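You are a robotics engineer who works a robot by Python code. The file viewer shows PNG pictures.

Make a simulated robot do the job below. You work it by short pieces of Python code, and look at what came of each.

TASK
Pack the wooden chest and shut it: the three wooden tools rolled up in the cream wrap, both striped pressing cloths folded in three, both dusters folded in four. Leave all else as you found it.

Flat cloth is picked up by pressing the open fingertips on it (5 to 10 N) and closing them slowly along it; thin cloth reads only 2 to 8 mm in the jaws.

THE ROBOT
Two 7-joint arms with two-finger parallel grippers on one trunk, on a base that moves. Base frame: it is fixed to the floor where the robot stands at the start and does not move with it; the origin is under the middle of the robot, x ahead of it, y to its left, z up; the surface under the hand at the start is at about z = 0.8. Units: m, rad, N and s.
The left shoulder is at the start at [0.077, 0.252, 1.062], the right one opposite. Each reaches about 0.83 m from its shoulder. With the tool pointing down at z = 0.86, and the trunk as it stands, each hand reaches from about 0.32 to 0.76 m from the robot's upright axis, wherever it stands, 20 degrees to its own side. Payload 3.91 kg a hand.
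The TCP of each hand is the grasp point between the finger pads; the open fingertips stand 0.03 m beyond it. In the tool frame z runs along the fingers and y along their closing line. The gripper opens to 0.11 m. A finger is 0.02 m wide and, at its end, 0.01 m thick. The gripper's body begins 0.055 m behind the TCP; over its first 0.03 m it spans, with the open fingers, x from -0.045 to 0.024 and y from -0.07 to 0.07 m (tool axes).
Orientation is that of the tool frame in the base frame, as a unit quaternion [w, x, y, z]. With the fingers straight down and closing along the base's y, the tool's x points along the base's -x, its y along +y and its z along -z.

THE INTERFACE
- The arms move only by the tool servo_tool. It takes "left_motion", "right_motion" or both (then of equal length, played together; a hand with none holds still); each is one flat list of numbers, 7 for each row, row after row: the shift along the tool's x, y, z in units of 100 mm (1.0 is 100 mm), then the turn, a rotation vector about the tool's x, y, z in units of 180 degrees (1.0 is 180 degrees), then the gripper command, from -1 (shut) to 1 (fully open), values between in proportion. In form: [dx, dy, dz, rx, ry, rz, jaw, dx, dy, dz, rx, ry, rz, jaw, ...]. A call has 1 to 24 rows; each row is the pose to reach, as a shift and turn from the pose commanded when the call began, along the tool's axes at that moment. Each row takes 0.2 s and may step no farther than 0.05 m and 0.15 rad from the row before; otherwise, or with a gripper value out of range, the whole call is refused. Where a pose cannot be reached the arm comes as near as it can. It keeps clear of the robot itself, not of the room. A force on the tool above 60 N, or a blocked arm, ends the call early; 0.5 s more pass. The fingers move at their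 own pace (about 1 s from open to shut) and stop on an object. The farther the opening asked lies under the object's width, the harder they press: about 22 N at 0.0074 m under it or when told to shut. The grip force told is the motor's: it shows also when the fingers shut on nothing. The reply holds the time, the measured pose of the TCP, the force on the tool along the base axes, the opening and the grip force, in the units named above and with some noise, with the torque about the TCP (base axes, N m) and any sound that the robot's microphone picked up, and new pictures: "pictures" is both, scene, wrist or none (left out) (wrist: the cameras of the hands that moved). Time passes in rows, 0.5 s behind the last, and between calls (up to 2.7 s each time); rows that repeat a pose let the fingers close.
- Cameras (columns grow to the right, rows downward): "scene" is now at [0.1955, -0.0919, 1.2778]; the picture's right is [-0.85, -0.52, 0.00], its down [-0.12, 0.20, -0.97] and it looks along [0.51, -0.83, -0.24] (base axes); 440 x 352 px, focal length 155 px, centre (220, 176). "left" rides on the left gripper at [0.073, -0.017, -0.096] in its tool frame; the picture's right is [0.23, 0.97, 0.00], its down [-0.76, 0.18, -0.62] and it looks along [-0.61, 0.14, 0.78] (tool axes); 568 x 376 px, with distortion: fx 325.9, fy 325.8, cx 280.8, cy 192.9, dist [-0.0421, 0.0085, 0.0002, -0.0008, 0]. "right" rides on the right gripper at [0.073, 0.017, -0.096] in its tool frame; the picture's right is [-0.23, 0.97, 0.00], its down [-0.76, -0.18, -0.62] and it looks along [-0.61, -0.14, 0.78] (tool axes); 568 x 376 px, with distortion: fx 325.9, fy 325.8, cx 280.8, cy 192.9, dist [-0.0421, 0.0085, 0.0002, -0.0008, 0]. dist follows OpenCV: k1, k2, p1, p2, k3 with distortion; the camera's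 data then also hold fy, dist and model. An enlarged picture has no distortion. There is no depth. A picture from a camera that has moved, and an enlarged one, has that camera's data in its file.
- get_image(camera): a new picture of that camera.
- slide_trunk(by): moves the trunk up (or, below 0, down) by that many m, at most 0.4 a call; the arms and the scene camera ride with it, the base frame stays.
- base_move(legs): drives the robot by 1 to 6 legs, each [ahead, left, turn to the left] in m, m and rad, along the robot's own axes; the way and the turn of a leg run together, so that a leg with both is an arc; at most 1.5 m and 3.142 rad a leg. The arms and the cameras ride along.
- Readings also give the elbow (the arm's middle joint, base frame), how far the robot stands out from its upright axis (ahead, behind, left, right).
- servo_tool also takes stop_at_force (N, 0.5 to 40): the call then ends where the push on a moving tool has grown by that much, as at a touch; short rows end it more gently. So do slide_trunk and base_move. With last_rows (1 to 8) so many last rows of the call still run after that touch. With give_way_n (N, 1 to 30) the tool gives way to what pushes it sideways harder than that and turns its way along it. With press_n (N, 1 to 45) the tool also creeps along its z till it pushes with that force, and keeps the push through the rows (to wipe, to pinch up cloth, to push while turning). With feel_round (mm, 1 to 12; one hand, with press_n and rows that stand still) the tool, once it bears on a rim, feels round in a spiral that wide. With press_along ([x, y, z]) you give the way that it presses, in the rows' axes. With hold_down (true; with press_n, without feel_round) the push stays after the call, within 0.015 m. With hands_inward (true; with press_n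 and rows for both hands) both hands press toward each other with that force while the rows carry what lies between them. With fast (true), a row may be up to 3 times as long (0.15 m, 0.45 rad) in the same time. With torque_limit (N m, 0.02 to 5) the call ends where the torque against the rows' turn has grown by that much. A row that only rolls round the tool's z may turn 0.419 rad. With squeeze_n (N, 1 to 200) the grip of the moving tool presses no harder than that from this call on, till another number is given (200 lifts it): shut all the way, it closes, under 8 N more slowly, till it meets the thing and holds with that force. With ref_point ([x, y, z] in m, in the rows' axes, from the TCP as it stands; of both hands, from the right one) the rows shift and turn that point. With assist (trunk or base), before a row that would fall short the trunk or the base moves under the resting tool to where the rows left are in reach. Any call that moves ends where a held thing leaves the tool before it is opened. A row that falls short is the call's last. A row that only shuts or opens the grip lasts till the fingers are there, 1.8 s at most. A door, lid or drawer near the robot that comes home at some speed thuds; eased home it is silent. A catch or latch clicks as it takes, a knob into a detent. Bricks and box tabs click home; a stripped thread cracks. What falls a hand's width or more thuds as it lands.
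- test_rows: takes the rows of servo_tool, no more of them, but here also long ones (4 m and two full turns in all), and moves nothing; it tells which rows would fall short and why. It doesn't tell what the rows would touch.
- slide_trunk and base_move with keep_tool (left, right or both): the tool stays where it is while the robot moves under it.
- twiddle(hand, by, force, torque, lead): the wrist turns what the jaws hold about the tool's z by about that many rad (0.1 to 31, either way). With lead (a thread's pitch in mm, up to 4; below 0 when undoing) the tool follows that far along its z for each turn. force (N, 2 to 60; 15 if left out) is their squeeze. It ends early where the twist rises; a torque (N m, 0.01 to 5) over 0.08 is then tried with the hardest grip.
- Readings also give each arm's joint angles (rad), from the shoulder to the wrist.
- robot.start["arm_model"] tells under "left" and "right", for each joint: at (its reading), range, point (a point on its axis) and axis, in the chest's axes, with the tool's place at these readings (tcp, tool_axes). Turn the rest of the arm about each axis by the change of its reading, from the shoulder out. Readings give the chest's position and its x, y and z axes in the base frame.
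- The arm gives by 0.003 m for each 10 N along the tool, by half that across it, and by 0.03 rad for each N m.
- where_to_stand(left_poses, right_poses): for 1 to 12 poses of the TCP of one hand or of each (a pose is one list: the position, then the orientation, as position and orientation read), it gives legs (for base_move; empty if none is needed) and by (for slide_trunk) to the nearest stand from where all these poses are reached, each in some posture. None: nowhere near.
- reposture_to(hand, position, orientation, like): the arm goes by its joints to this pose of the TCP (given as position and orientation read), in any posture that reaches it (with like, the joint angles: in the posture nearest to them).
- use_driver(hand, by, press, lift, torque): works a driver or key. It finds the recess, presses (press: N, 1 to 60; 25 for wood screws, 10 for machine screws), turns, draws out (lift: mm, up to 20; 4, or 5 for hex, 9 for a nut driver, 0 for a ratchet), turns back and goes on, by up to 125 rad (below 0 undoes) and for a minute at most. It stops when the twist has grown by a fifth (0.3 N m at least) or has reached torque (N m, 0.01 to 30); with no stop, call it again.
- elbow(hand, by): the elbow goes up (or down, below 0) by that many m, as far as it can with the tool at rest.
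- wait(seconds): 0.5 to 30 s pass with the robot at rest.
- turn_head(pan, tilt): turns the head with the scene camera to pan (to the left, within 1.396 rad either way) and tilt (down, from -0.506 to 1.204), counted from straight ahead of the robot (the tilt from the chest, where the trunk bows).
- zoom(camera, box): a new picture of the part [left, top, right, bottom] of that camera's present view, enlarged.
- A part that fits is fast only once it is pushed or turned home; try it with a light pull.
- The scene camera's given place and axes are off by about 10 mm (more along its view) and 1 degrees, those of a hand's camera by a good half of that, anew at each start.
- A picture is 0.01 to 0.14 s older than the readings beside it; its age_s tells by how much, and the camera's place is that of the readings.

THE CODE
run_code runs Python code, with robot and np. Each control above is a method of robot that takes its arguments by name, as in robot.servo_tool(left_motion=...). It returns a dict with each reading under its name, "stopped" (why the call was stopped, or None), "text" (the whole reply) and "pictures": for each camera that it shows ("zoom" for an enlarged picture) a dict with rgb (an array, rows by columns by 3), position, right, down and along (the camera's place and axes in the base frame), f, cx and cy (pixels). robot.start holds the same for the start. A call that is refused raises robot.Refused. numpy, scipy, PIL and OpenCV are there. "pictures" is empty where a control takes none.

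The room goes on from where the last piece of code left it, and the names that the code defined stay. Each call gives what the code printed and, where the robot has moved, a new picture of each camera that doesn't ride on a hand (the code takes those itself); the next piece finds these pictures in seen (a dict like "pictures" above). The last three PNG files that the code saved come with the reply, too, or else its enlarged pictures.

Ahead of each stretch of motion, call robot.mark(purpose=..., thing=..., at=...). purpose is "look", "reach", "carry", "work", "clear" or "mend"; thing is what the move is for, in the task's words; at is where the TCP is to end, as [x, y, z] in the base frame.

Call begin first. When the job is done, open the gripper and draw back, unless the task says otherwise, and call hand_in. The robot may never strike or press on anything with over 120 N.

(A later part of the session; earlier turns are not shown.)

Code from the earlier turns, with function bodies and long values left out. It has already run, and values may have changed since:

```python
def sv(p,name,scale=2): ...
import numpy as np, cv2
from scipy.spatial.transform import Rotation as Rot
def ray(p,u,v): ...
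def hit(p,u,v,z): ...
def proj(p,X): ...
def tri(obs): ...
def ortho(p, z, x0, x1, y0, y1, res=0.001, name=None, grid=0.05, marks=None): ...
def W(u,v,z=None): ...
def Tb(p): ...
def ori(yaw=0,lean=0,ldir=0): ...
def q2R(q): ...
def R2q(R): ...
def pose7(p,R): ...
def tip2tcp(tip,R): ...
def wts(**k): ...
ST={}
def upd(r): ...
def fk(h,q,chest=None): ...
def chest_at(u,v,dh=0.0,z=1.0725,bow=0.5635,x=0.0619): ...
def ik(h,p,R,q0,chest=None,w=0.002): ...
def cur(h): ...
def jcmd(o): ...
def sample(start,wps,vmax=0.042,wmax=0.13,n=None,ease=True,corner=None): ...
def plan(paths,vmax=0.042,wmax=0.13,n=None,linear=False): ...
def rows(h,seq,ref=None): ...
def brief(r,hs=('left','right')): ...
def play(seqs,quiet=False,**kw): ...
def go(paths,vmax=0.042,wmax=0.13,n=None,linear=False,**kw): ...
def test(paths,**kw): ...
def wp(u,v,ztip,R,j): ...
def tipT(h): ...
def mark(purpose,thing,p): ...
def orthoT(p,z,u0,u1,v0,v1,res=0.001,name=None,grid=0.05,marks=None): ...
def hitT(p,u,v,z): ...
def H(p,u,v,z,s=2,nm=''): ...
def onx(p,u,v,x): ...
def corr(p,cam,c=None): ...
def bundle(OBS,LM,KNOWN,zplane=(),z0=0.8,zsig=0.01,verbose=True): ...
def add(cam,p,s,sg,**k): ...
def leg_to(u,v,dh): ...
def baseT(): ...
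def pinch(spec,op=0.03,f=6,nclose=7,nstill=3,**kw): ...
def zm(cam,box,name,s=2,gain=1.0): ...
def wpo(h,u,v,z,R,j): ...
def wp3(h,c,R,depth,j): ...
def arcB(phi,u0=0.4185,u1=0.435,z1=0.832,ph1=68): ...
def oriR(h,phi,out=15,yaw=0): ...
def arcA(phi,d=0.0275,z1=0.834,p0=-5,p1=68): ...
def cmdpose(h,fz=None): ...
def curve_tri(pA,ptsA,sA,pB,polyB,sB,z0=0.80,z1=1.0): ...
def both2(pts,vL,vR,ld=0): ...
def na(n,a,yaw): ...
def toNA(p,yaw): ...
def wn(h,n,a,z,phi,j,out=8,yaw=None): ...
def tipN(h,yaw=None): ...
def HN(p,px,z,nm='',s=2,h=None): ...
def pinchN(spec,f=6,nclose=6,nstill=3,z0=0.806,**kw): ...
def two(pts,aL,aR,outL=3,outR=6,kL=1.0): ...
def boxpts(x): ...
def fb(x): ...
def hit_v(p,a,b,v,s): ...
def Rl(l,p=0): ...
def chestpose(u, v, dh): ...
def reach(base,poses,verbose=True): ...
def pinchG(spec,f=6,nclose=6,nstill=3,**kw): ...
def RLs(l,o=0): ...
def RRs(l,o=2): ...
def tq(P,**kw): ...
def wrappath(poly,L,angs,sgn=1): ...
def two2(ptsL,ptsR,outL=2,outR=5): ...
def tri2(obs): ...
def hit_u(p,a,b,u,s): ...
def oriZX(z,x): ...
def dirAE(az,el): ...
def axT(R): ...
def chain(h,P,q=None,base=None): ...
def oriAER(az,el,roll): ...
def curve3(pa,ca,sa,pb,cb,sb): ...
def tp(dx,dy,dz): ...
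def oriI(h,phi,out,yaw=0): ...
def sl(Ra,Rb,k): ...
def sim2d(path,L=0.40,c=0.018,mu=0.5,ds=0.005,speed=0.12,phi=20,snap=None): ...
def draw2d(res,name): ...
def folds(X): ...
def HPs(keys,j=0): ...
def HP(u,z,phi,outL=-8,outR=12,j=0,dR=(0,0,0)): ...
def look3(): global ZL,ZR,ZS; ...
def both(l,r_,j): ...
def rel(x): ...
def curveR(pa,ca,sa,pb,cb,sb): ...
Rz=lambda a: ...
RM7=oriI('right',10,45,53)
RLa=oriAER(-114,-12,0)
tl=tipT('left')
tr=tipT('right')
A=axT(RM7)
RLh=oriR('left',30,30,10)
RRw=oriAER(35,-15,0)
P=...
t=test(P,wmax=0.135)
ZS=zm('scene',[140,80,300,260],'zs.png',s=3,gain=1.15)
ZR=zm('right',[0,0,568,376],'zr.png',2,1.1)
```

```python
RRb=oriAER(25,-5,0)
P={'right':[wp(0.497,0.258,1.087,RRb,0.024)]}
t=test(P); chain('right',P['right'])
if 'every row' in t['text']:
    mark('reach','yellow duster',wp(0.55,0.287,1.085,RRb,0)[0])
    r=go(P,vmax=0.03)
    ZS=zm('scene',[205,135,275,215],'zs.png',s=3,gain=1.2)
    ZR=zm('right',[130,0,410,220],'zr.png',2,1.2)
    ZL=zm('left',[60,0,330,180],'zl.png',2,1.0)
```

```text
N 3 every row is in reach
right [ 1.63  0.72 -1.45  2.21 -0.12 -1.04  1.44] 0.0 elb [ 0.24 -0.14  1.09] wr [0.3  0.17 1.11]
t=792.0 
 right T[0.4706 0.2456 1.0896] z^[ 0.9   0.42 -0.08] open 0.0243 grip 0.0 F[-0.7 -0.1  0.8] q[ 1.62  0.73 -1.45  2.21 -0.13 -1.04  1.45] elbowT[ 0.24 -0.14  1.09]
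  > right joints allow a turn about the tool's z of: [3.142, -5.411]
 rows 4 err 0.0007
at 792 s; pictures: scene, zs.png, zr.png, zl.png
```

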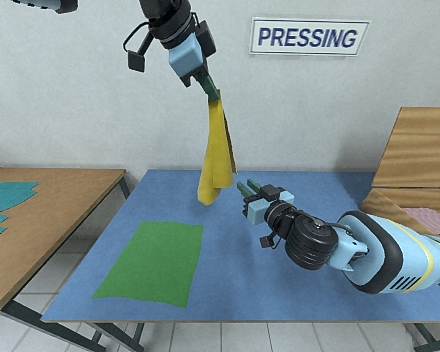

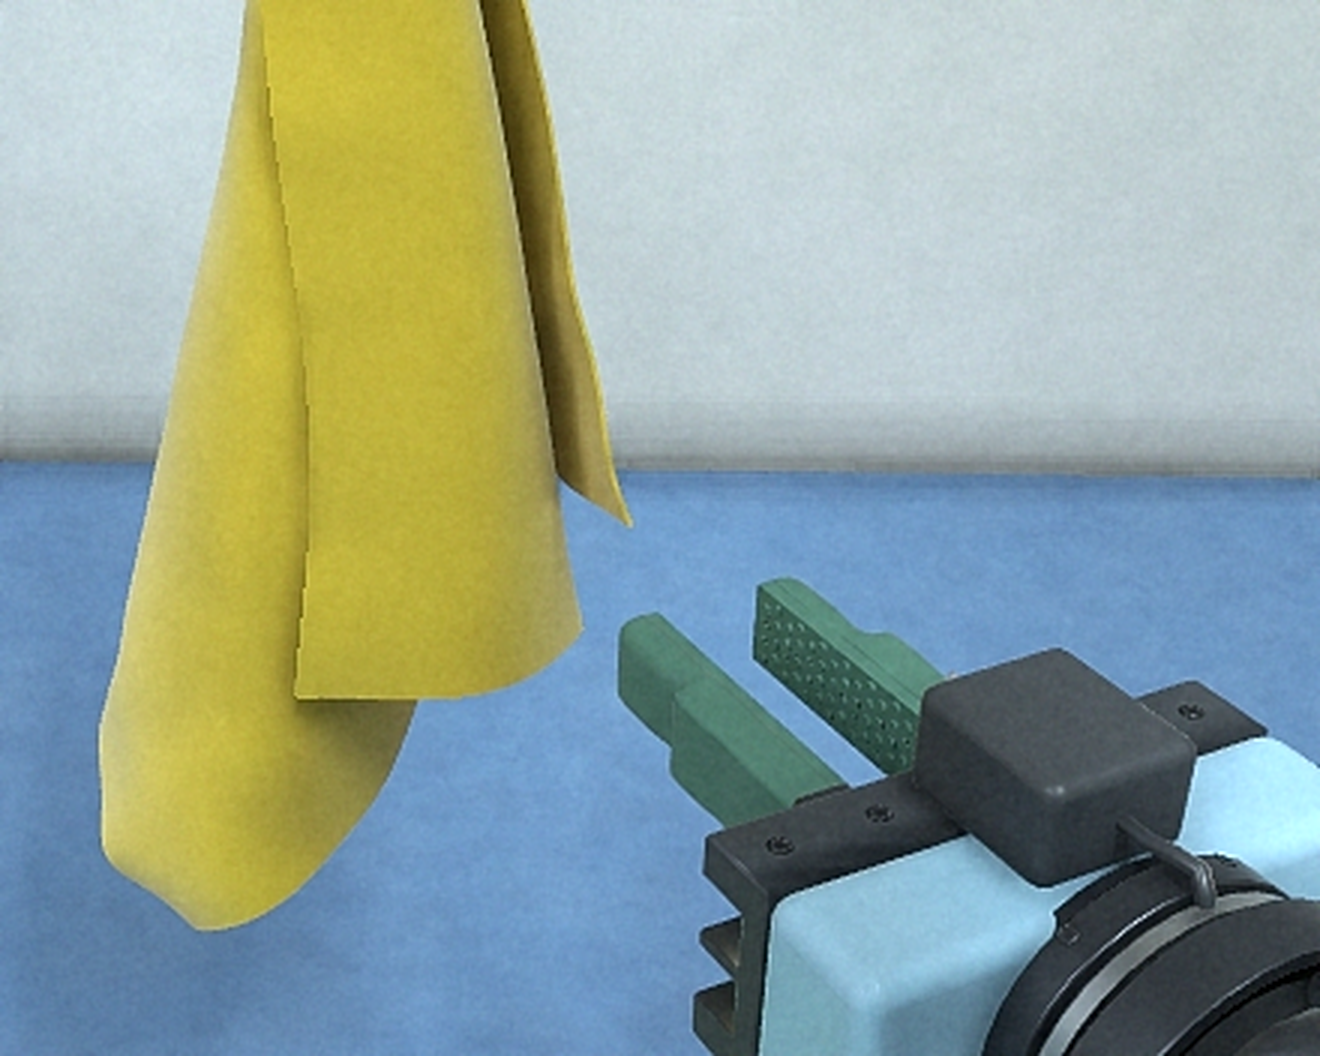

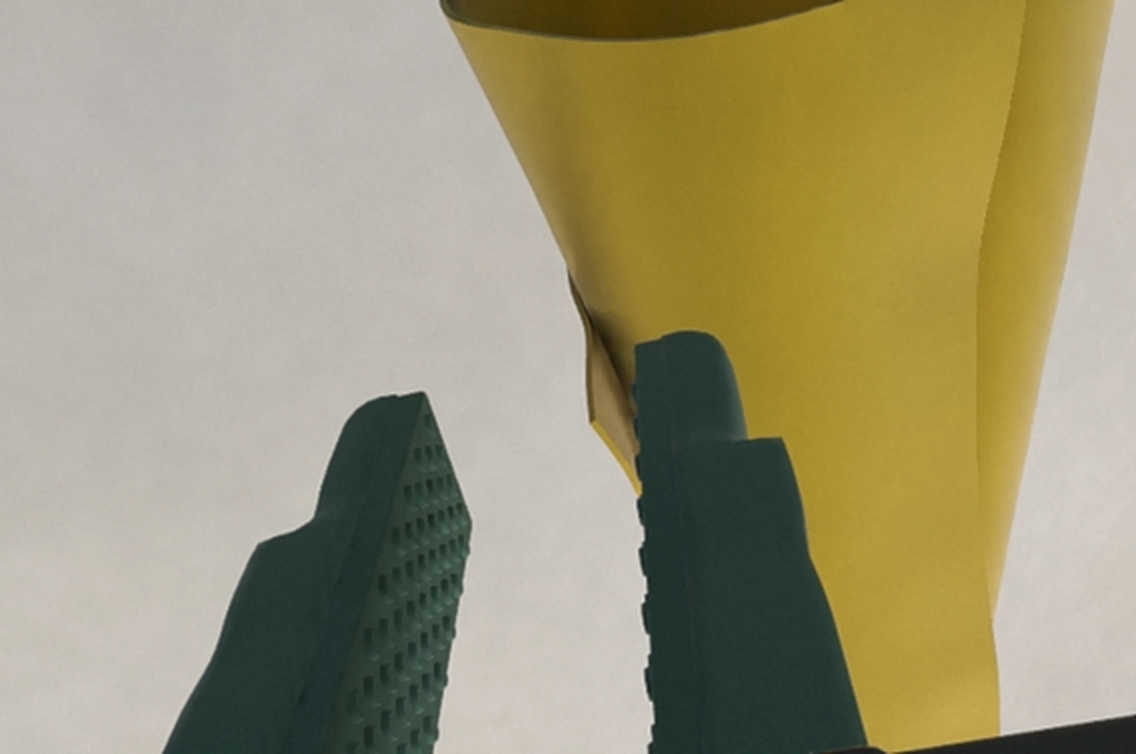

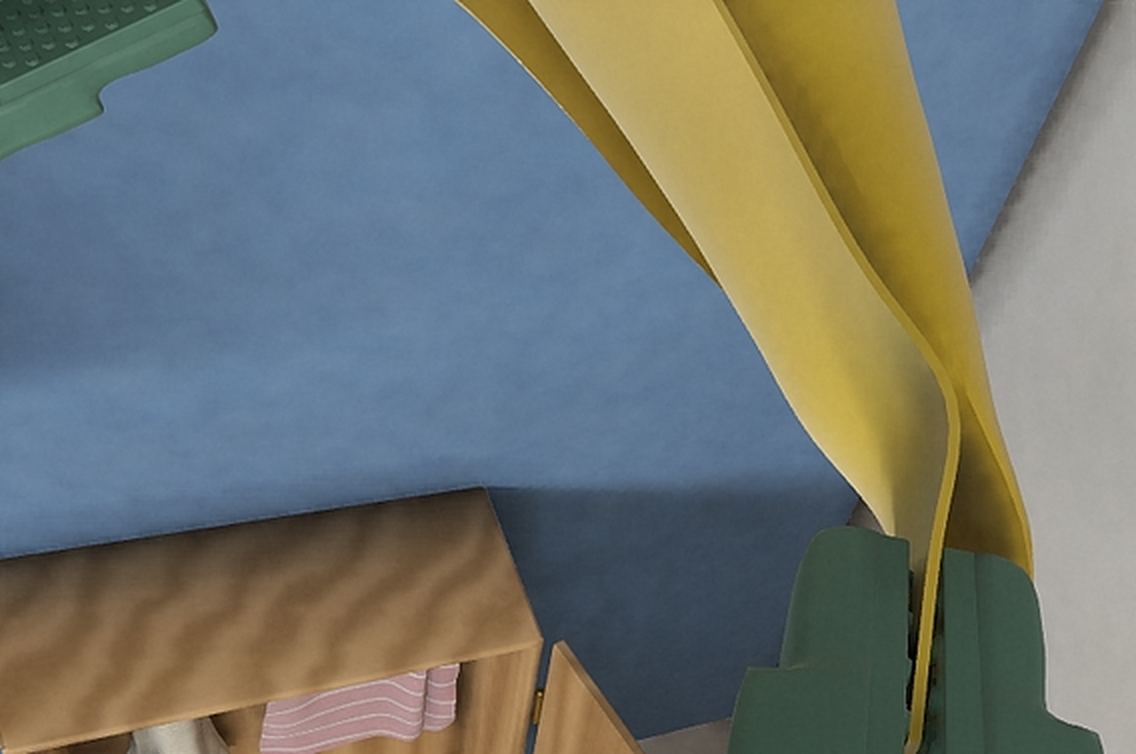

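```python
A=axT(cur('right')[1]); t=tipT('right')
c,e=tri2([(ZS,631,526,3),(ZR,591,421,2)]); print('B',c,e,rel(c))
f1,e=tri2([(ZS,755,657,3),(ZR,424,392,2)]); print('right pad low',f1,e,rel(f1))
f2,e=tri2([(ZS,756,587,3),(ZR,471,523,2)]); print('right pad up',f2,e,rel(f2))
print('BC'); curveR(ZS,[(605,507),(580,492),(560,477)],3,ZR,[(591,421),(588,370),(587,325),(575,295),(568,270)],2)
print('top'); curveR(ZR,[(615,455),(637,490)],2,ZS,[(631,526),(616,480),(605,420),(595,360),(575,290)],3)
print('lobe bottom'); curveR(ZS,[(582,628),(560,660),(520,684),(460,697)],3,ZR,[(441,3),(455,22),(520,34),(600,40),(700,35),(780,18),(843,0)],2)
```

```text
B [0.5228 0.2757 1.0948] [0.0037, 0.0037] [-0.0101  0.0054  0.0293]
right pad low [0.4994 0.2485 1.0751] [0.003, 0.003] [ 0.0123 -0.0095 -0.0016]
right pad up [0.5012 0.2497 1.0932] [0.0035, 0.0035] [-0.006  -0.0092 -0.0009]
BC
   (array([0.5468, 0.2826, 1.0823]), [0.0, 0.0]) [0.0004 0.0016 0.0548]
   (array([0.5547, 0.2867, 1.0823]), [0.0016, 0.0016]) [-0.0003  0.002   0.0637]
   (array([0.5607, 0.2902, 1.0834]), [0.003, 0.003]) [-0.002   0.0027  0.0705]
top
   (array([0.5609, 0.2879, 1.1195]), [0.0, 0.0]) [-0.038   0.0005  0.0668]
   (array([0.5609, 0.2906, 1.1281]), [0.0, 0.0]) [-0.0467  0.0029  0.0672]
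lobe bottom
   (array([0.5432, 0.2861, 1.0482]), [0.0, 0.0]) [0.0346 0.0063 0.0558]
   (array([0.527 , 0.2926, 1.0504]), [0.0, 0.0]) [0.0333 0.019  0.0438]
   (array([0.5159, 0.3027, 1.0515]), [0.0, 0.0]) [0.0326 0.0328 0.0379]
   (array([0.5125, 0.3161, 1.051 ]), [0.0013, 0.0013]) [0.0328 0.0465 0.0405]
at 792 s; pictures: none, as the robot has not moved
```

```python
def relray(p,px,py,s,zr):
    o,d=ray(p,px/s,py/s); o=A@(Tb(o)-t); d=A@Tb(d); return (o+d*(zr-o[2])/d[2]).round(4)
print(relray(ZR,591,421,2,0.030),relray(ZR,424,392,2,0),relray(ZR,637,345,2,0),relray(ZR,587,325,2,0.05),relray(ZR,637,490,2,0.035))
bb=relray(ZR,591,421,2,0.030); fb=(relray(ZR,424,392,2,0)+relray(ZR,637,345,2,0))/2-np.array([0.01,0,0]); bb=bb-fb; print(bb)
g=t+A.T@np.array([bb[0]-0.013,bb[1]-0.001,0.030+0.024]); g0=t+A.T@np.array([bb[0]-0.013,bb[1]-0.001,0.018])
r=go({'right':[wp(*g0,RRb,0.018),wp(*g,RRb,0.018)]},vmax=0.014)
ZS=zm('scene',[205,135,275,215],'zs.png',s=3,gain=1.2)
ZR=zm('right',[130,0,410,220],'zr.png',2,1.2)
```

```text
[-0.0124  0.0019  0.03  ] [ 0.0103 -0.0129  0.    ] [0.0102 0.0128 0.    ] [-0.0055  0.0028  0.05  ] [-0.0284  0.0058  0.035 ]
[-0.01265  0.00195  0.03   ]
t=793.6 
 right T[0.5203 0.27   1.1109] z^[ 0.9   0.42 -0.09] open 0.0182 grip 0.0 F[-0.7 -0.   0.9] q[ 1.7   0.62 -1.43  2.02 -0.03 -0.96  1.42] elbowT[ 0.26 -0.11  1.11]
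  > right joints allow a turn about the tool's z of: [3.142, -5.585]
 rows 5 err 0.0004
at 794 s; pictures: scene, zs.png, zr.png
```

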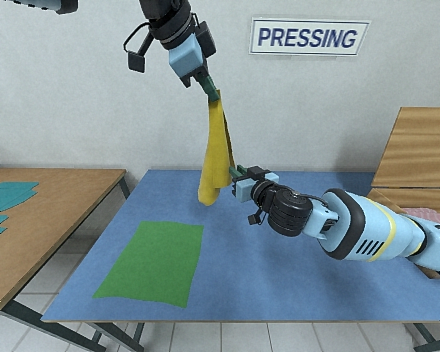

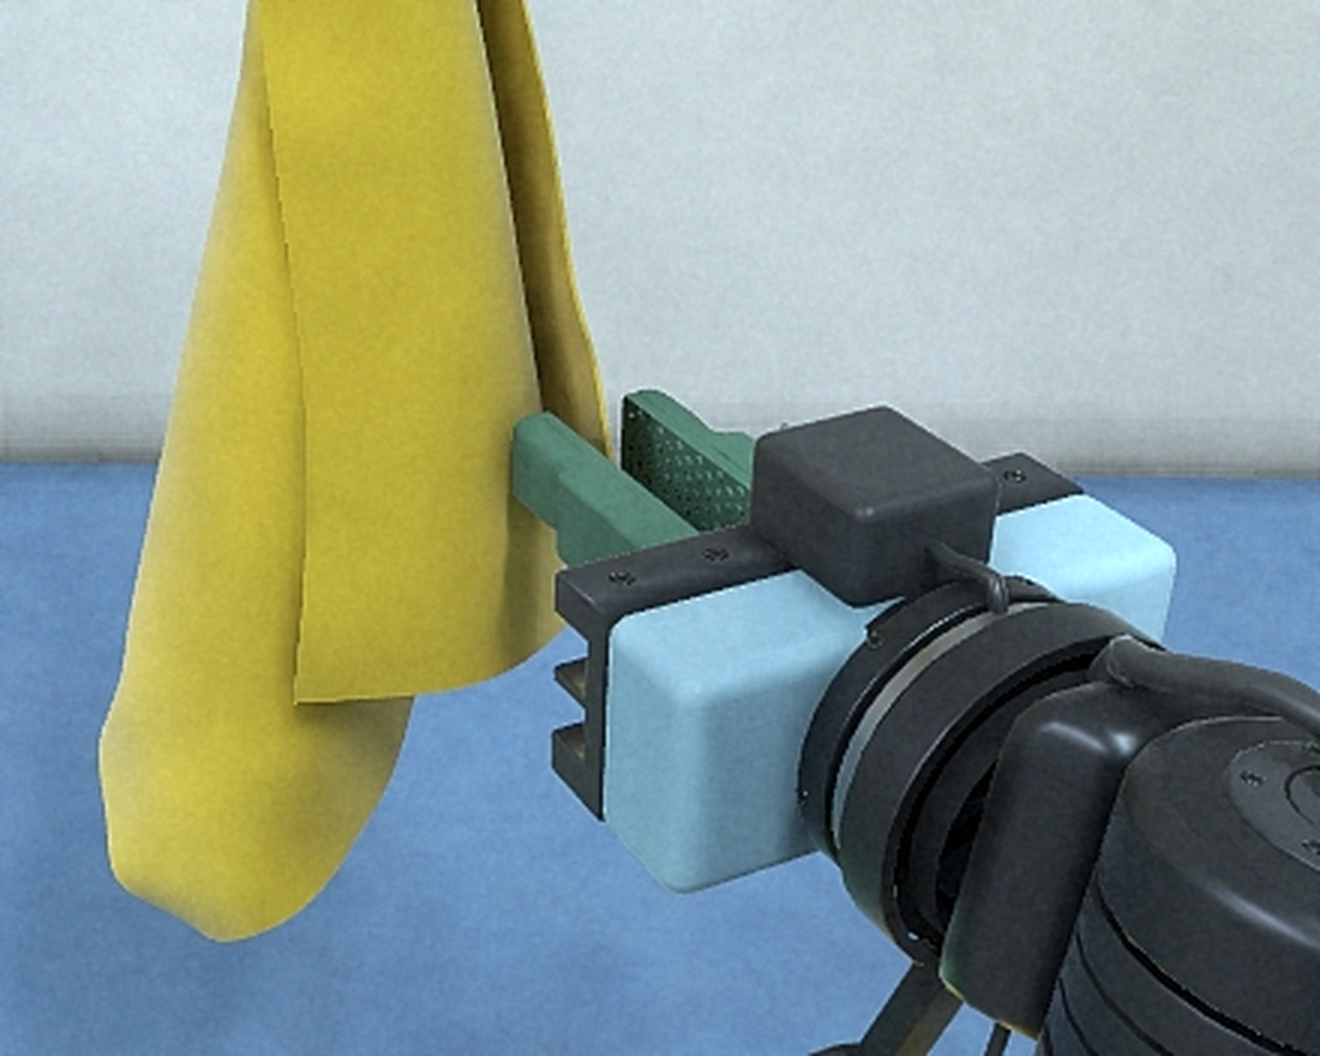

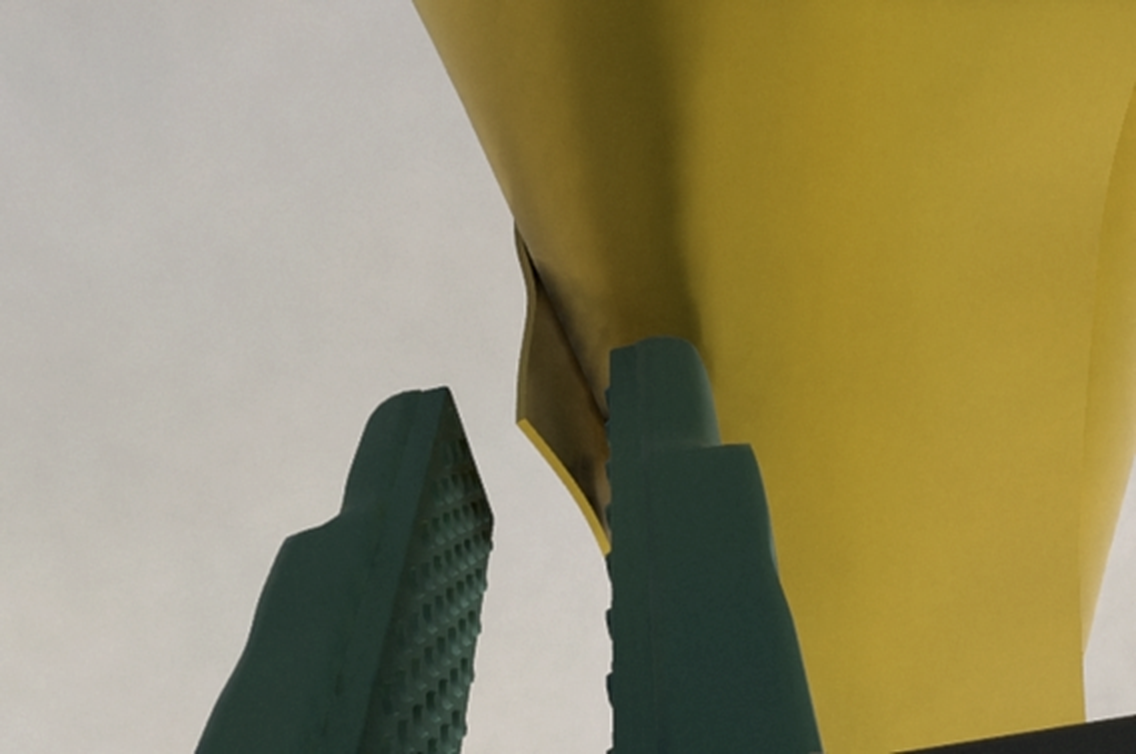

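```python
g=tipT('right')+A[2]*0.003
r=play({'right':[wp(*g,RRb,0.017),wp(*g,RRb,0)]},squeeze_n=200)
ZS=zm('scene',[205,135,275,215],'zs.png',s=3,gain=1.2)
ZR=zm('right',[130,0,410,220],'zr.png',2,1.2)
print(ST['left_joint angles'],tipT('left'),tipT('right'),np.linalg.norm(tipT('left')-tipT('right')))
```

```text
t=795.1 
 right T[0.5232 0.2715 1.1112] z^[ 0.9   0.42 -0.09] open 0.0019 grip 21.6 F[-0.6 -0.1  1. ] q[ 1.7   0.61 -1.43  2.   -0.03 -0.96  1.4 ] elbowT[ 0.26 -0.1   1.11]
  > right joints allow a turn about the tool's z of: [3.142, -5.585]
 rows 2 err 0.0006
[2.868, 0.328, -2.119, 1.353, -0.817, 0.913, 2.438] [0.52923607 0.35131389 1.30041215] [0.55027595 0.28411436 1.10848638] 0.2044357033546486
at 795 s; pictures: scene, zs.png, zr.png
```

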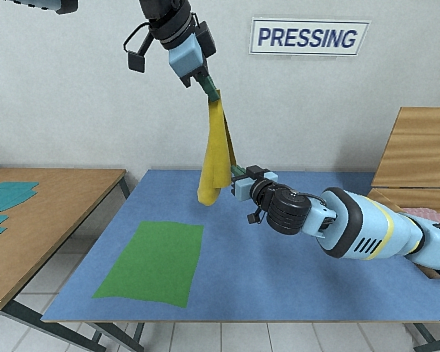

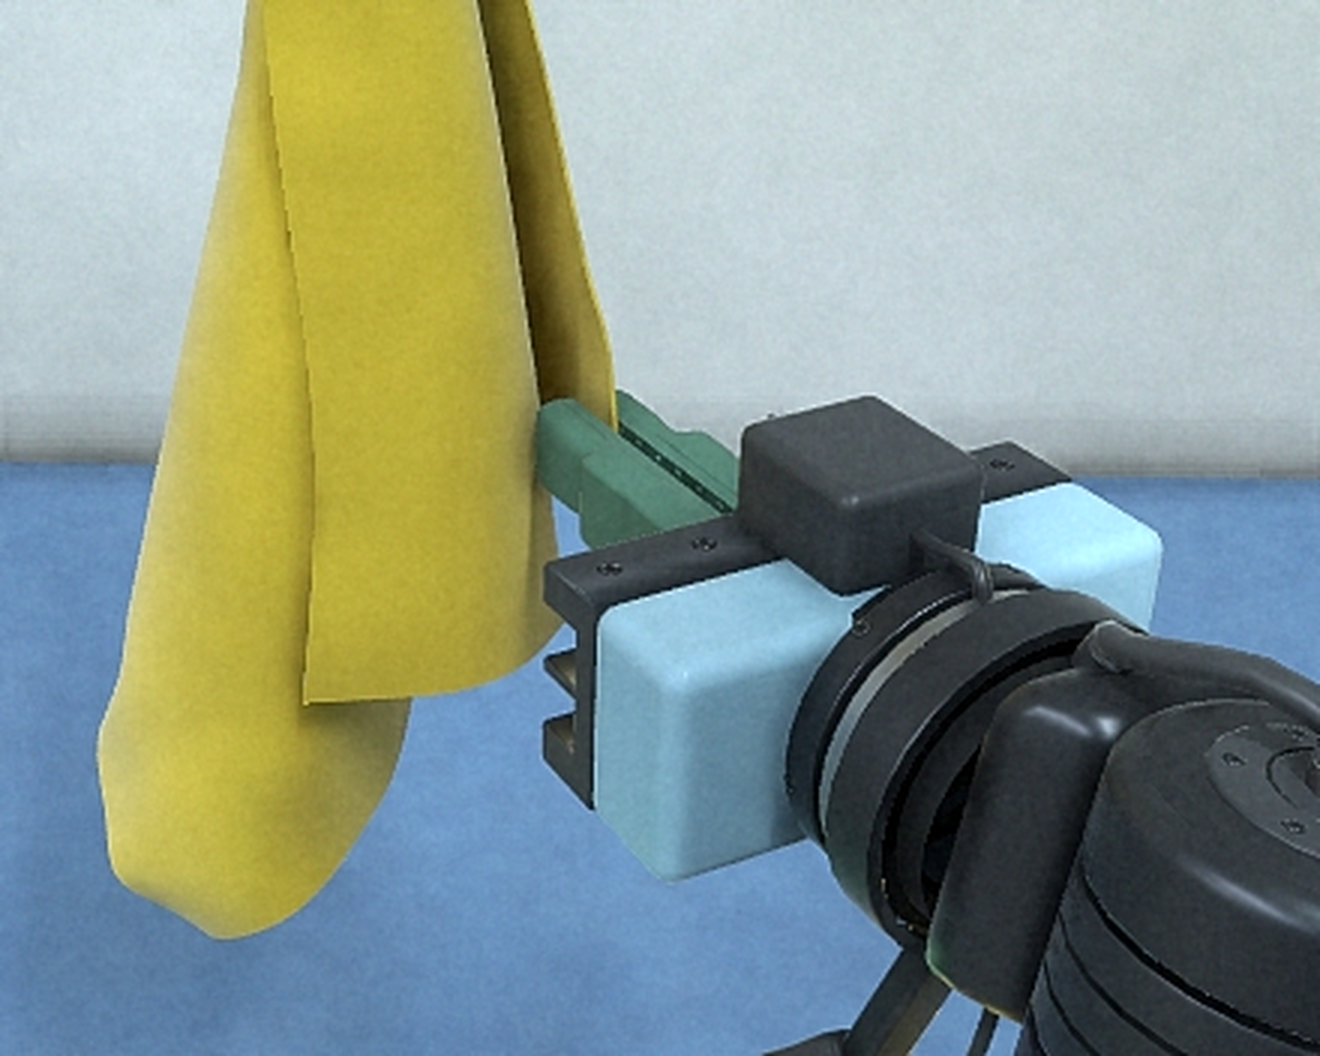

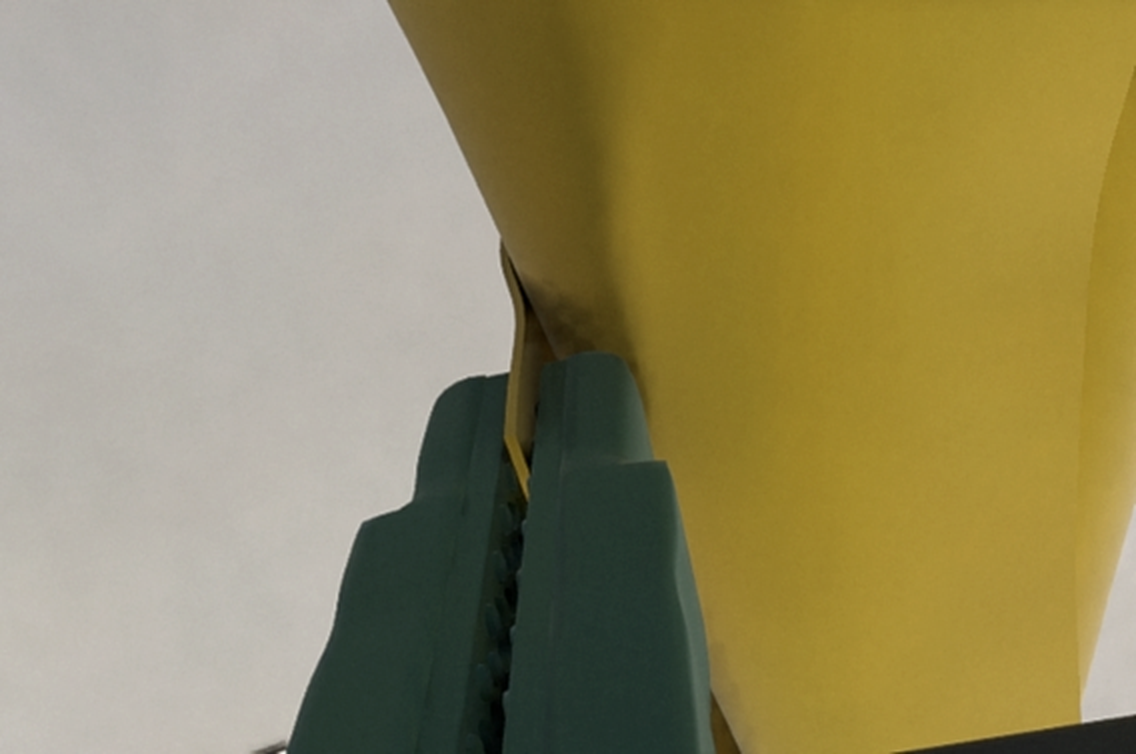

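```python
ZT=zm('scene',[150,290,330,345],'zs.png',s=3,gain=1.1)
def PF(s,h,phi,outL=8,outR=5,j=0,uR=0.247,sp=0.237,v0=0.10):
    return wpo('left',uR+sp,v0-s,0.802+h,oriR('left',phi,outL,-90),j), wpo('right',uR,v0-s,0.802+h,oriR('right',phi,outR,-90),j)
K=[(-0.012,0.31,18),(0.143,0.141,20),(0.016,0.014,28)]
for b in [(-0.067,0.309,-35),(-0.067,0.309,-45)]:
    print(b)
    ql=chain('left',[wp(0.50,0.40,1.2,oriR('left',25,15,-25),0)])
    qr=chain('right',[wp(0.50,0.25,1.12,sl(RRb,oriR('right',25,10,-25),0.5),0),wp(0.42,0.19,1.2,oriR('right',25,10,-25),0)])
    chain('left',[PF(*k)[0] for k in K],ql,base=b); chain('right',[PF(*k)[1] for k in K],qr,base=b)
print(axT(oriR('left',20,8,-90)),axT(oriR('right',20,5,-90)))
```

```text
(-0.067, 0.309, -35)
left [ 2.7   0.48 -2.06  1.46 -0.82  1.07  1.86] 0.0 elb [0.21 0.7  1.38] wr [0.44 0.49 1.39]
right [ 2.04  0.66 -1.43  2.05  0.92 -1.19  0.66] 0.0 elb [ 0.26 -0.12  1.21] wr [0.34 0.17 1.25]
right [ 2.34  0.56 -1.35  1.89  1.55 -1.78  0.14] 0.0 elb [ 0.26 -0.09  1.3 ] wr [0.32 0.19 1.4 ]
left [ 2.53  0.58 -2.05  1.43 -0.87  1.24  1.27] 0.0 elb [0.42 0.47 1.33] wr [0.51 0.18 1.32]
left [ 2.1   0.13 -2.04  0.87 -0.89  1.05  1.14] 0.0 elb [0.4  0.31 1.21] wr [0.51 0.03 1.15]
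left [ 1.98  0.54 -2.16  1.41 -1.06  0.57  1.12] 0.0 elb [0.45 0.44 1.17] wr [0.51 0.19 1.01]
right [ 2.36  0.06 -1.49  1.82  1.77 -1.82  1.12] 0.0 elb [ 0.09 -0.09  1.31] wr [0.23 0.18 1.32]
right [ 2.11  0.4  -1.82  1.96  1.35 -1.57  0.93] 0.0 elb [ 0.03 -0.19  1.22] wr [0.23 0.03 1.15]
right [ 1.85 -0.05 -1.99  1.78  1.15 -1.64  1.29] 0.0 elb [ 0.12 -0.08  1.13] wr [0.23 0.19 1.01]
(-0.067, 0.309, -45)
left [ 2.7   0.48 -2.06  1.46 -0.82  1.07  1.86] 0.0 elb [0.21 0.7  1.38] wr [0.44 0.49 1.39]
right [ 2.04  0.66 -1.43  2.05  0.92 -1.19  0.66] 0.0 elb [ 0.26 -0.12  1.21] wr [0.34 0.17 1.25]
right [ 2.34  0.56 -1.35  1.89  1.55 -1.78  0.14] 0.0 elb [ 0.26 -0.09  1.3 ] wr [0.32 0.19 1.4 ]
left [ 2.66  0.84 -2.16  1.64 -0.94  1.23  1.38] 0.0 elb [0.45 0.48 1.32] wr [0.51 0.18 1.32]
left [ 2.2   0.44 -2.12  1.21 -0.96  0.93  1.3 ] 0.0 elb [0.45 0.32 1.24] wr [0.51 0.03 1.15]
left [ 2.07  0.8  -2.28  1.62 -1.18  0.48  1.27] 0.0 elb [0.48 0.44 1.19] wr [0.51 0.19 1.01]
right [ 2.35 -0.11 -1.46  1.68  1.72 -1.81  0.98] 0.0 elb [ 0.05 -0.07  1.31] wr [0.23 0.18 1.32]
right [ 2.09  0.19 -1.79  1.78  1.35 -1.54  0.81] 0.0 elb [-0.   -0.16  1.22] wr [0.23 0.03 1.15]
right [ 1.85 -0.22 -1.99  1.64  1.14 -1.6   1.15] 0.0 elb [ 0.08 -0.05  1.13] wr [0.23 0.19 1.01]
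[[ 0.99 -0.05 -0.13]
 [-0.   -0.94  0.34]
 [-0.14 -0.34 -0.93]] [[-1.   -0.03 -0.08]
 [-0.    0.94 -0.34]
 [ 0.09 -0.34 -0.94]]
at 795 s; pictures: zs.png
```

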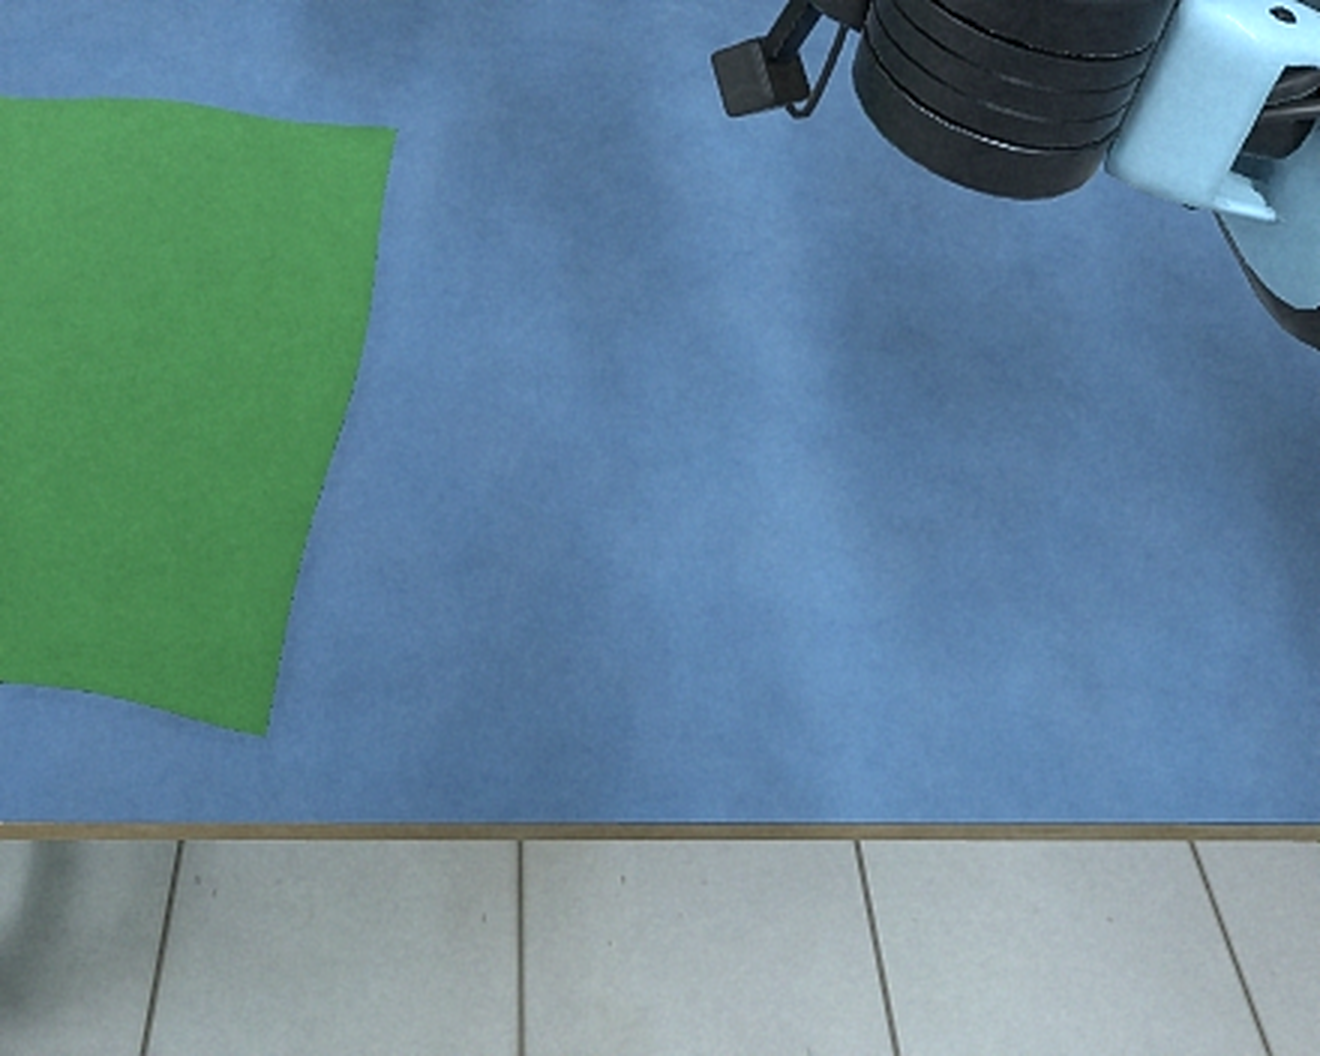

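```python
for px in [(200,822),(700,822),(1200,823)]: H(ZT,px[0],px[1],0.80,3,'edge')
def rebase(w,bfrom,bto):
    """pose w that is wanted at base bto -> same robot-relative pose at base bfrom"""
    dR=Rot.from_euler('z',np.radians(bfrom[2]-bto[2]))
    return (W(bfrom[0],bfrom[1],0)+dR.apply(w[0]-W(bto[0],bto[1],0)),dR*w[1],w[2])
bnow=(*baseT()[0],baseT()[1]); bto=(-0.067,0.309,-35)
wl,wr=[rebase(w,bnow,bto) for w in PF(-0.012,0.325,18,12,5,v0=0.05,sp=0.234)]
tipw=lambda w: Tb(w[0]+w[1].apply([0,0,0.03]))
def pairpath(wl,wr,ks=(0.25,0.5,0.75,1)):
    tl,tr=tipT('left'),tipT('right'); Rl,Rr_=cur('left')[1],cur('right')[1]; l1,r1=tipw(wl),tipw(wr)
    d0=tl-tr; d1=l1-r1; L=[];Q=[]
    for k in ks:
        d=d0/np.linalg.norm(d0)*(1-k)+d1/np.linalg.norm(d1)*k; d=d/np.linalg.norm(d)*(np.linalg.norm(d0)*(1-k)+np.linalg.norm(d1)*k); m=(tl+tr)/2*(1-k)+(l1+r1)/2*k
        m[2]+=0.04*np.sin(np.pi*k)
        L.append(wp(*(m+d/2),sl(Rl,wl[1],k),0)); Q.append(wp(*(m-d/2),sl(Rr_,wr[1],k),0))
    return {'left':L,'right':Q}
P=pairpath(wl,wr); print([tipw(w).round(3) for w in P['left']],[tipw(w).round(3) for w in P['right']])
t=test(P,vmax=0.025); chain('left',P['left']); chain('right',P['right'])
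```

```text
edge [0.2541 0.4388 0.8   ]
edge [0.2577 0.2554 0.8   ]
edge [0.261  0.0702 0.8   ]
[array([0.528, 0.379, 1.305]), array([0.536, 0.405, 1.274]), array([0.536, 0.42 , 1.207]), array([0.522, 0.426, 1.127])] [array([0.496, 0.277, 1.123]), array([0.432, 0.272, 1.139]), array([0.376, 0.278, 1.145]), array([0.335, 0.293, 1.13 ])]
N 12 every row is in reach
left [ 2.78  0.38 -2.02  1.21 -0.75  1.12  2.06] 0.0 elb [0.21 0.66 1.4 ] wr [0.44 0.48 1.48]
left [ 2.67  0.39 -1.96  1.09 -0.72  1.28  1.72] 0.0 elb [0.23 0.66 1.38] wr [0.48 0.51 1.46]
left [ 2.55  0.4  -1.95  1.09 -0.74  1.34  1.44] 0.0 elb [0.25 0.67 1.35] wr [0.51 0.52 1.4 ]
left [ 2.45  0.42 -1.97  1.18 -0.8   1.34  1.22] 0.0 elb [0.26 0.68 1.32] wr [0.52 0.51 1.33]
right [ 1.94  0.6  -1.43  2.14  0.55 -1.25  1.17] 0.0 elb [ 0.27 -0.1   1.18] wr [0.31 0.2  1.21]
right [ 2.11  0.51 -1.36  2.15  1.04 -1.55  1.07] 0.0 elb [ 0.28 -0.08  1.23] wr [0.28 0.23 1.29]
right [ 2.22  0.35 -1.32  2.02  1.42 -1.8   1.04] 0.0 elb [ 0.29 -0.03  1.27] wr [0.27 0.27 1.34]
right [ 2.24  0.17 -1.36  1.83  1.67 -1.98  1.03] 0.0 elb [0.3  0.04 1.28] wr [0.28 0.34 1.34]
at 795 s; pictures: scene
```

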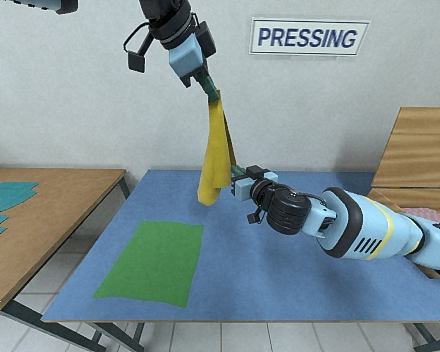

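```python
wl,wr=[rebase(w,bnow,bto) for w in PF(-0.008,0.315,12,12,5,v0=0.05,sp=0.234)]
P=pairpath(wl,wr); t=test(P,vmax=0.025)
if 'every row' in t['text']:
    mark('carry','yellow duster',P['left'][-1][0])
    r=go(P,vmax=0.025,wmax=0.11)
    if not r['stopped']:
        mark('carry','yellow duster',PF(-0.008,0.315,12,12,5,v0=0.05)[0][0])
        r=upd(robot.base_move(legs=[leg_to(-0.067,0.309,-35)])); print(r['stopped'],baseT()); print(tipT('left'),tipT('right'))
```

```text
N 12 every row is in reach
t=798.6 
 left T[0.5258 0.4311 1.1456] z^[-0.05 -0.29 -0.96] open 0.0019 grip 22.5 F[-2.1  3.5  3.8] q[ 2.38  0.34 -1.9   1.06 -0.88  1.48  1.25] elbowT[0.28 0.65 1.3 ]
 right T[0.332  0.2917 1.15  ] z^[ 0.19 -0.12 -0.97] open 0.0019 grip 22.5 F[-0.3 -0.3  0.3] q[ 2.36  0.26 -1.5   1.85  1.8  -1.75  0.97] elbowT[0.29 0.01 1.31]
  > left joints allow a turn about the tool's z of: [4.363, -1.92]
  > right joints allow a turn about the tool's z of: [2.094, -4.014]
 rows 13 err 0.0020
None (array([-0.075,  0.313]), -35.4)
[0.47837871 0.0545703  1.11676803] [0.24826247 0.05417359 1.12017356]
at 802 s; pictures: scene
```

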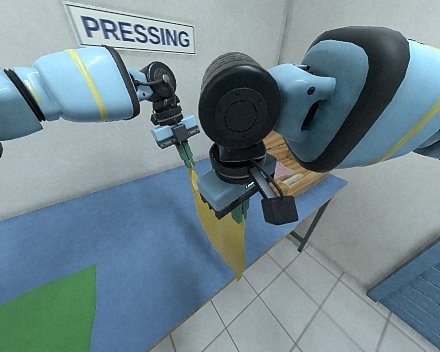

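```python
ZS=zm('scene',[100,130,340,352],'zs.png',s=3,gain=1.1)
ZL=zm('left',[0,0,568,376],'zl.png',2,1.0)
ZR=zm('right',[0,0,568,376],'zr.png',2,1.1)
```

```text
at 804 s; pictures: zs.png, zl.png, zr.png
```

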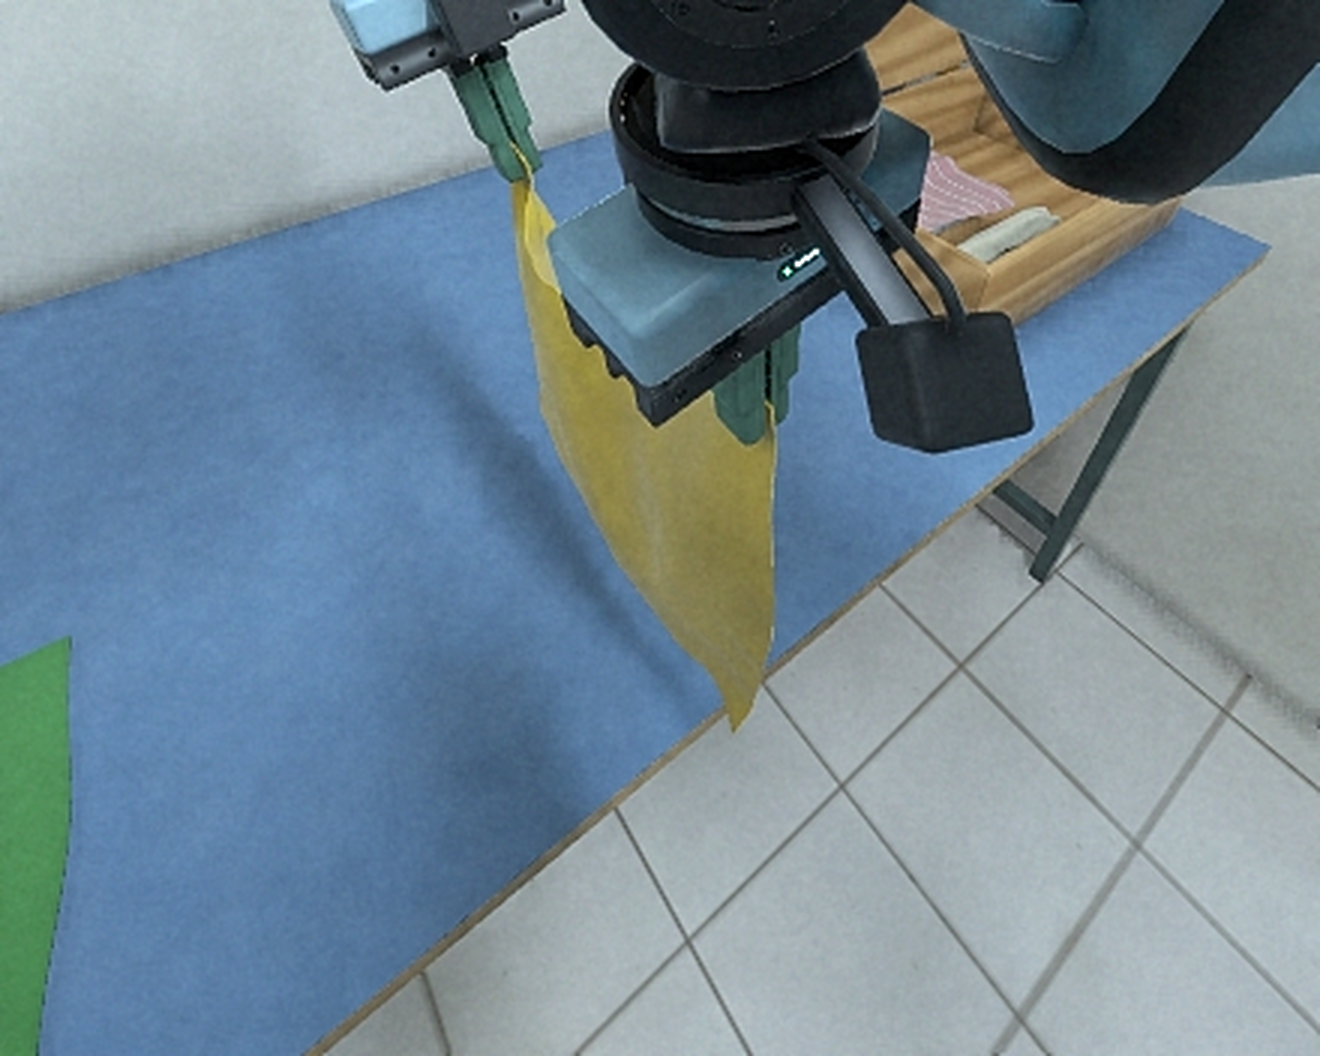

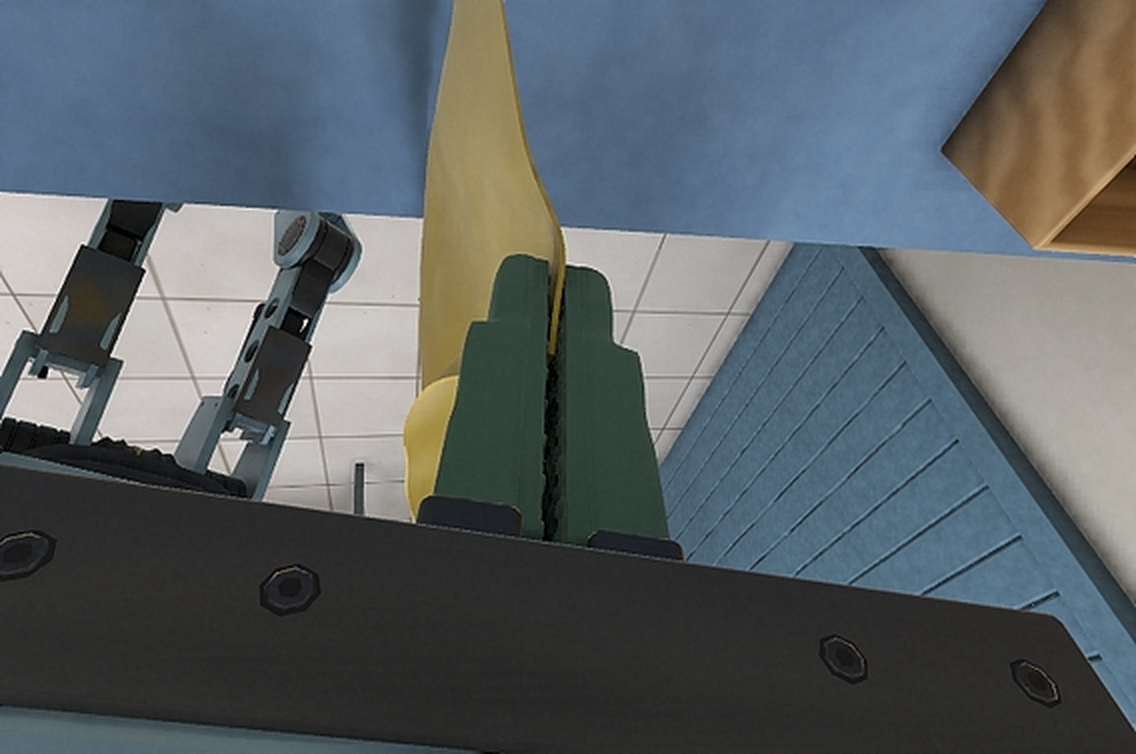

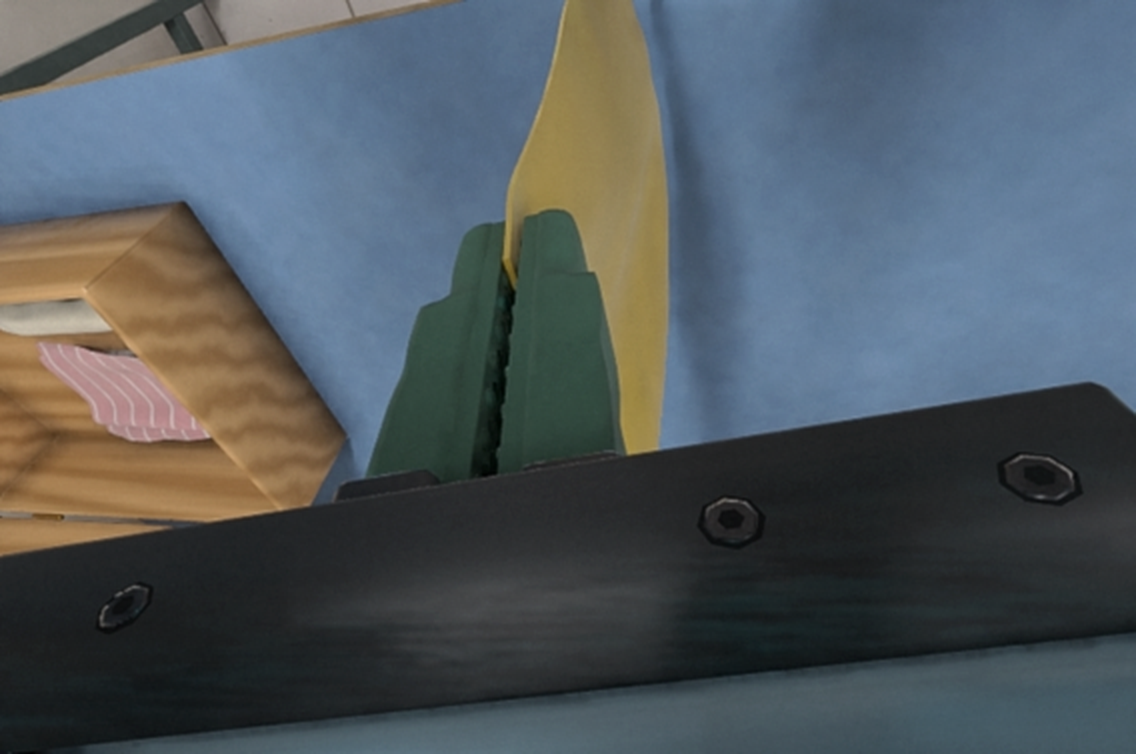

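```python
for px in [(200,205),(400,216),(700,236)]: H(ZL,px[0],px[1],0.802,2,'L edge')
for px in [(100,78),(350,22),(450,0)]: H(ZR,px[0],px[1],0.805,2,'R edge')
for px in [(600,812),(850,606)]: H(ZS,px[0],px[1],0.80,3,'S edge')
for v in (0.04,0.05,0.06): print('near bot',hit_v(ZS,735,732,v,3),'far bot',hit_v(ZS,541,412,v,3))
for u in (0.232,0.24): print(hit_u(ZS,735,732,u,3))
for u in (0.495,0.505): print(hit_u(ZS,541,412,u,3))
print('Rtip',hit_v(ZS,760,440,0.054,3),'Ltip',hit_v(ZS,525,180,0.054,3))
```

```text
L edge [0.2581 0.2216 0.802 ]
L edge [0.263  0.0813 0.802 ]
L edge [ 0.2681 -0.1745  0.802 ]
R edge [ 0.2614 -0.3632  0.805 ]
R edge [ 0.2601 -0.1441  0.805 ]
R edge [ 0.2599 -0.0719  0.805 ]
S edge [0.2584 0.1367 0.8   ]
S edge [ 0.2605 -0.0846  0.8   ]
near bot [0.2456 0.04   0.797 ] far bot [0.5172 0.04   0.8512]
near bot [0.2373 0.05   0.8302] far bot [0.4928 0.05   0.8811]
near bot [0.2291 0.06   0.8634] far bot [0.4683 0.06   0.9111]
[0.232  0.0565 0.8516]
[0.24   0.0468 0.8196]
[0.495  0.0491 0.8784]
[0.505  0.045  0.8661]
Rtip [0.2473 0.054  1.1021] Ltip [0.4674 0.054  1.1183]
at 804 s; pictures: none, as the robot has not moved
```

```python
def PFs(keys,j=0,**kw):
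    Wp=[PF(*k,j=j,**kw) for k in keys]; return {'left':[w[0] for w in Wp],'right':[w[1] for w in Wp]}
kw1=dict(uR=0.242,sp=0.242,v0=0.05)
P=PFs([(-0.008,0.278,12,12,5),(-0.003,0.262,12,12,5),(0.03,0.233,14,11,5),(0.075,0.192,16,10,5),(0.128,0.152,18,8,5)],**kw1)
t=test(P,vmax=0.014)
if 'every row' in t['text']:
    mark('work','yellow duster',P['left'][-1][0])
    r=go(P,vmax=0.014,quiet=True); brief(r)
    ZS=zm('scene',[140,150,330,340],'zs.png',s=3,gain=1.1)
    ZL=zm('left',[0,0,568,376],'zl.png',2,1.0)
    ZR=zm('right',[0,0,568,376],'zr.png',2,1.1)
```

```text
N 16 every row is in reach
t=807.5 
 left T[ 0.4876 -0.068   0.9821] z^[-0.14 -0.31 -0.94] open 0.0019 grip 22.0 F[0.1 3.8 3.6] q[ 2.01 -0.07 -1.9   0.47 -0.98  1.25  1.05] elbowT[0.36 0.25 1.18]
 right T[ 0.2443 -0.0684  0.9856] z^[ 0.09 -0.31 -0.95] open 0.0019 grip 21.9 F[-0.5  0.2  0.2] q[ 2.12  0.5  -1.79  1.95  1.36 -1.56  0.83] elbowT[-0.   -0.21  1.22]
  > left joints allow a turn about the tool's z of: [4.014, -1.92]
  > right joints allow a turn about the tool's z of: [2.269, -3.84]
at 808 s; pictures: scene, zs.png, zl.png, zr.png
```

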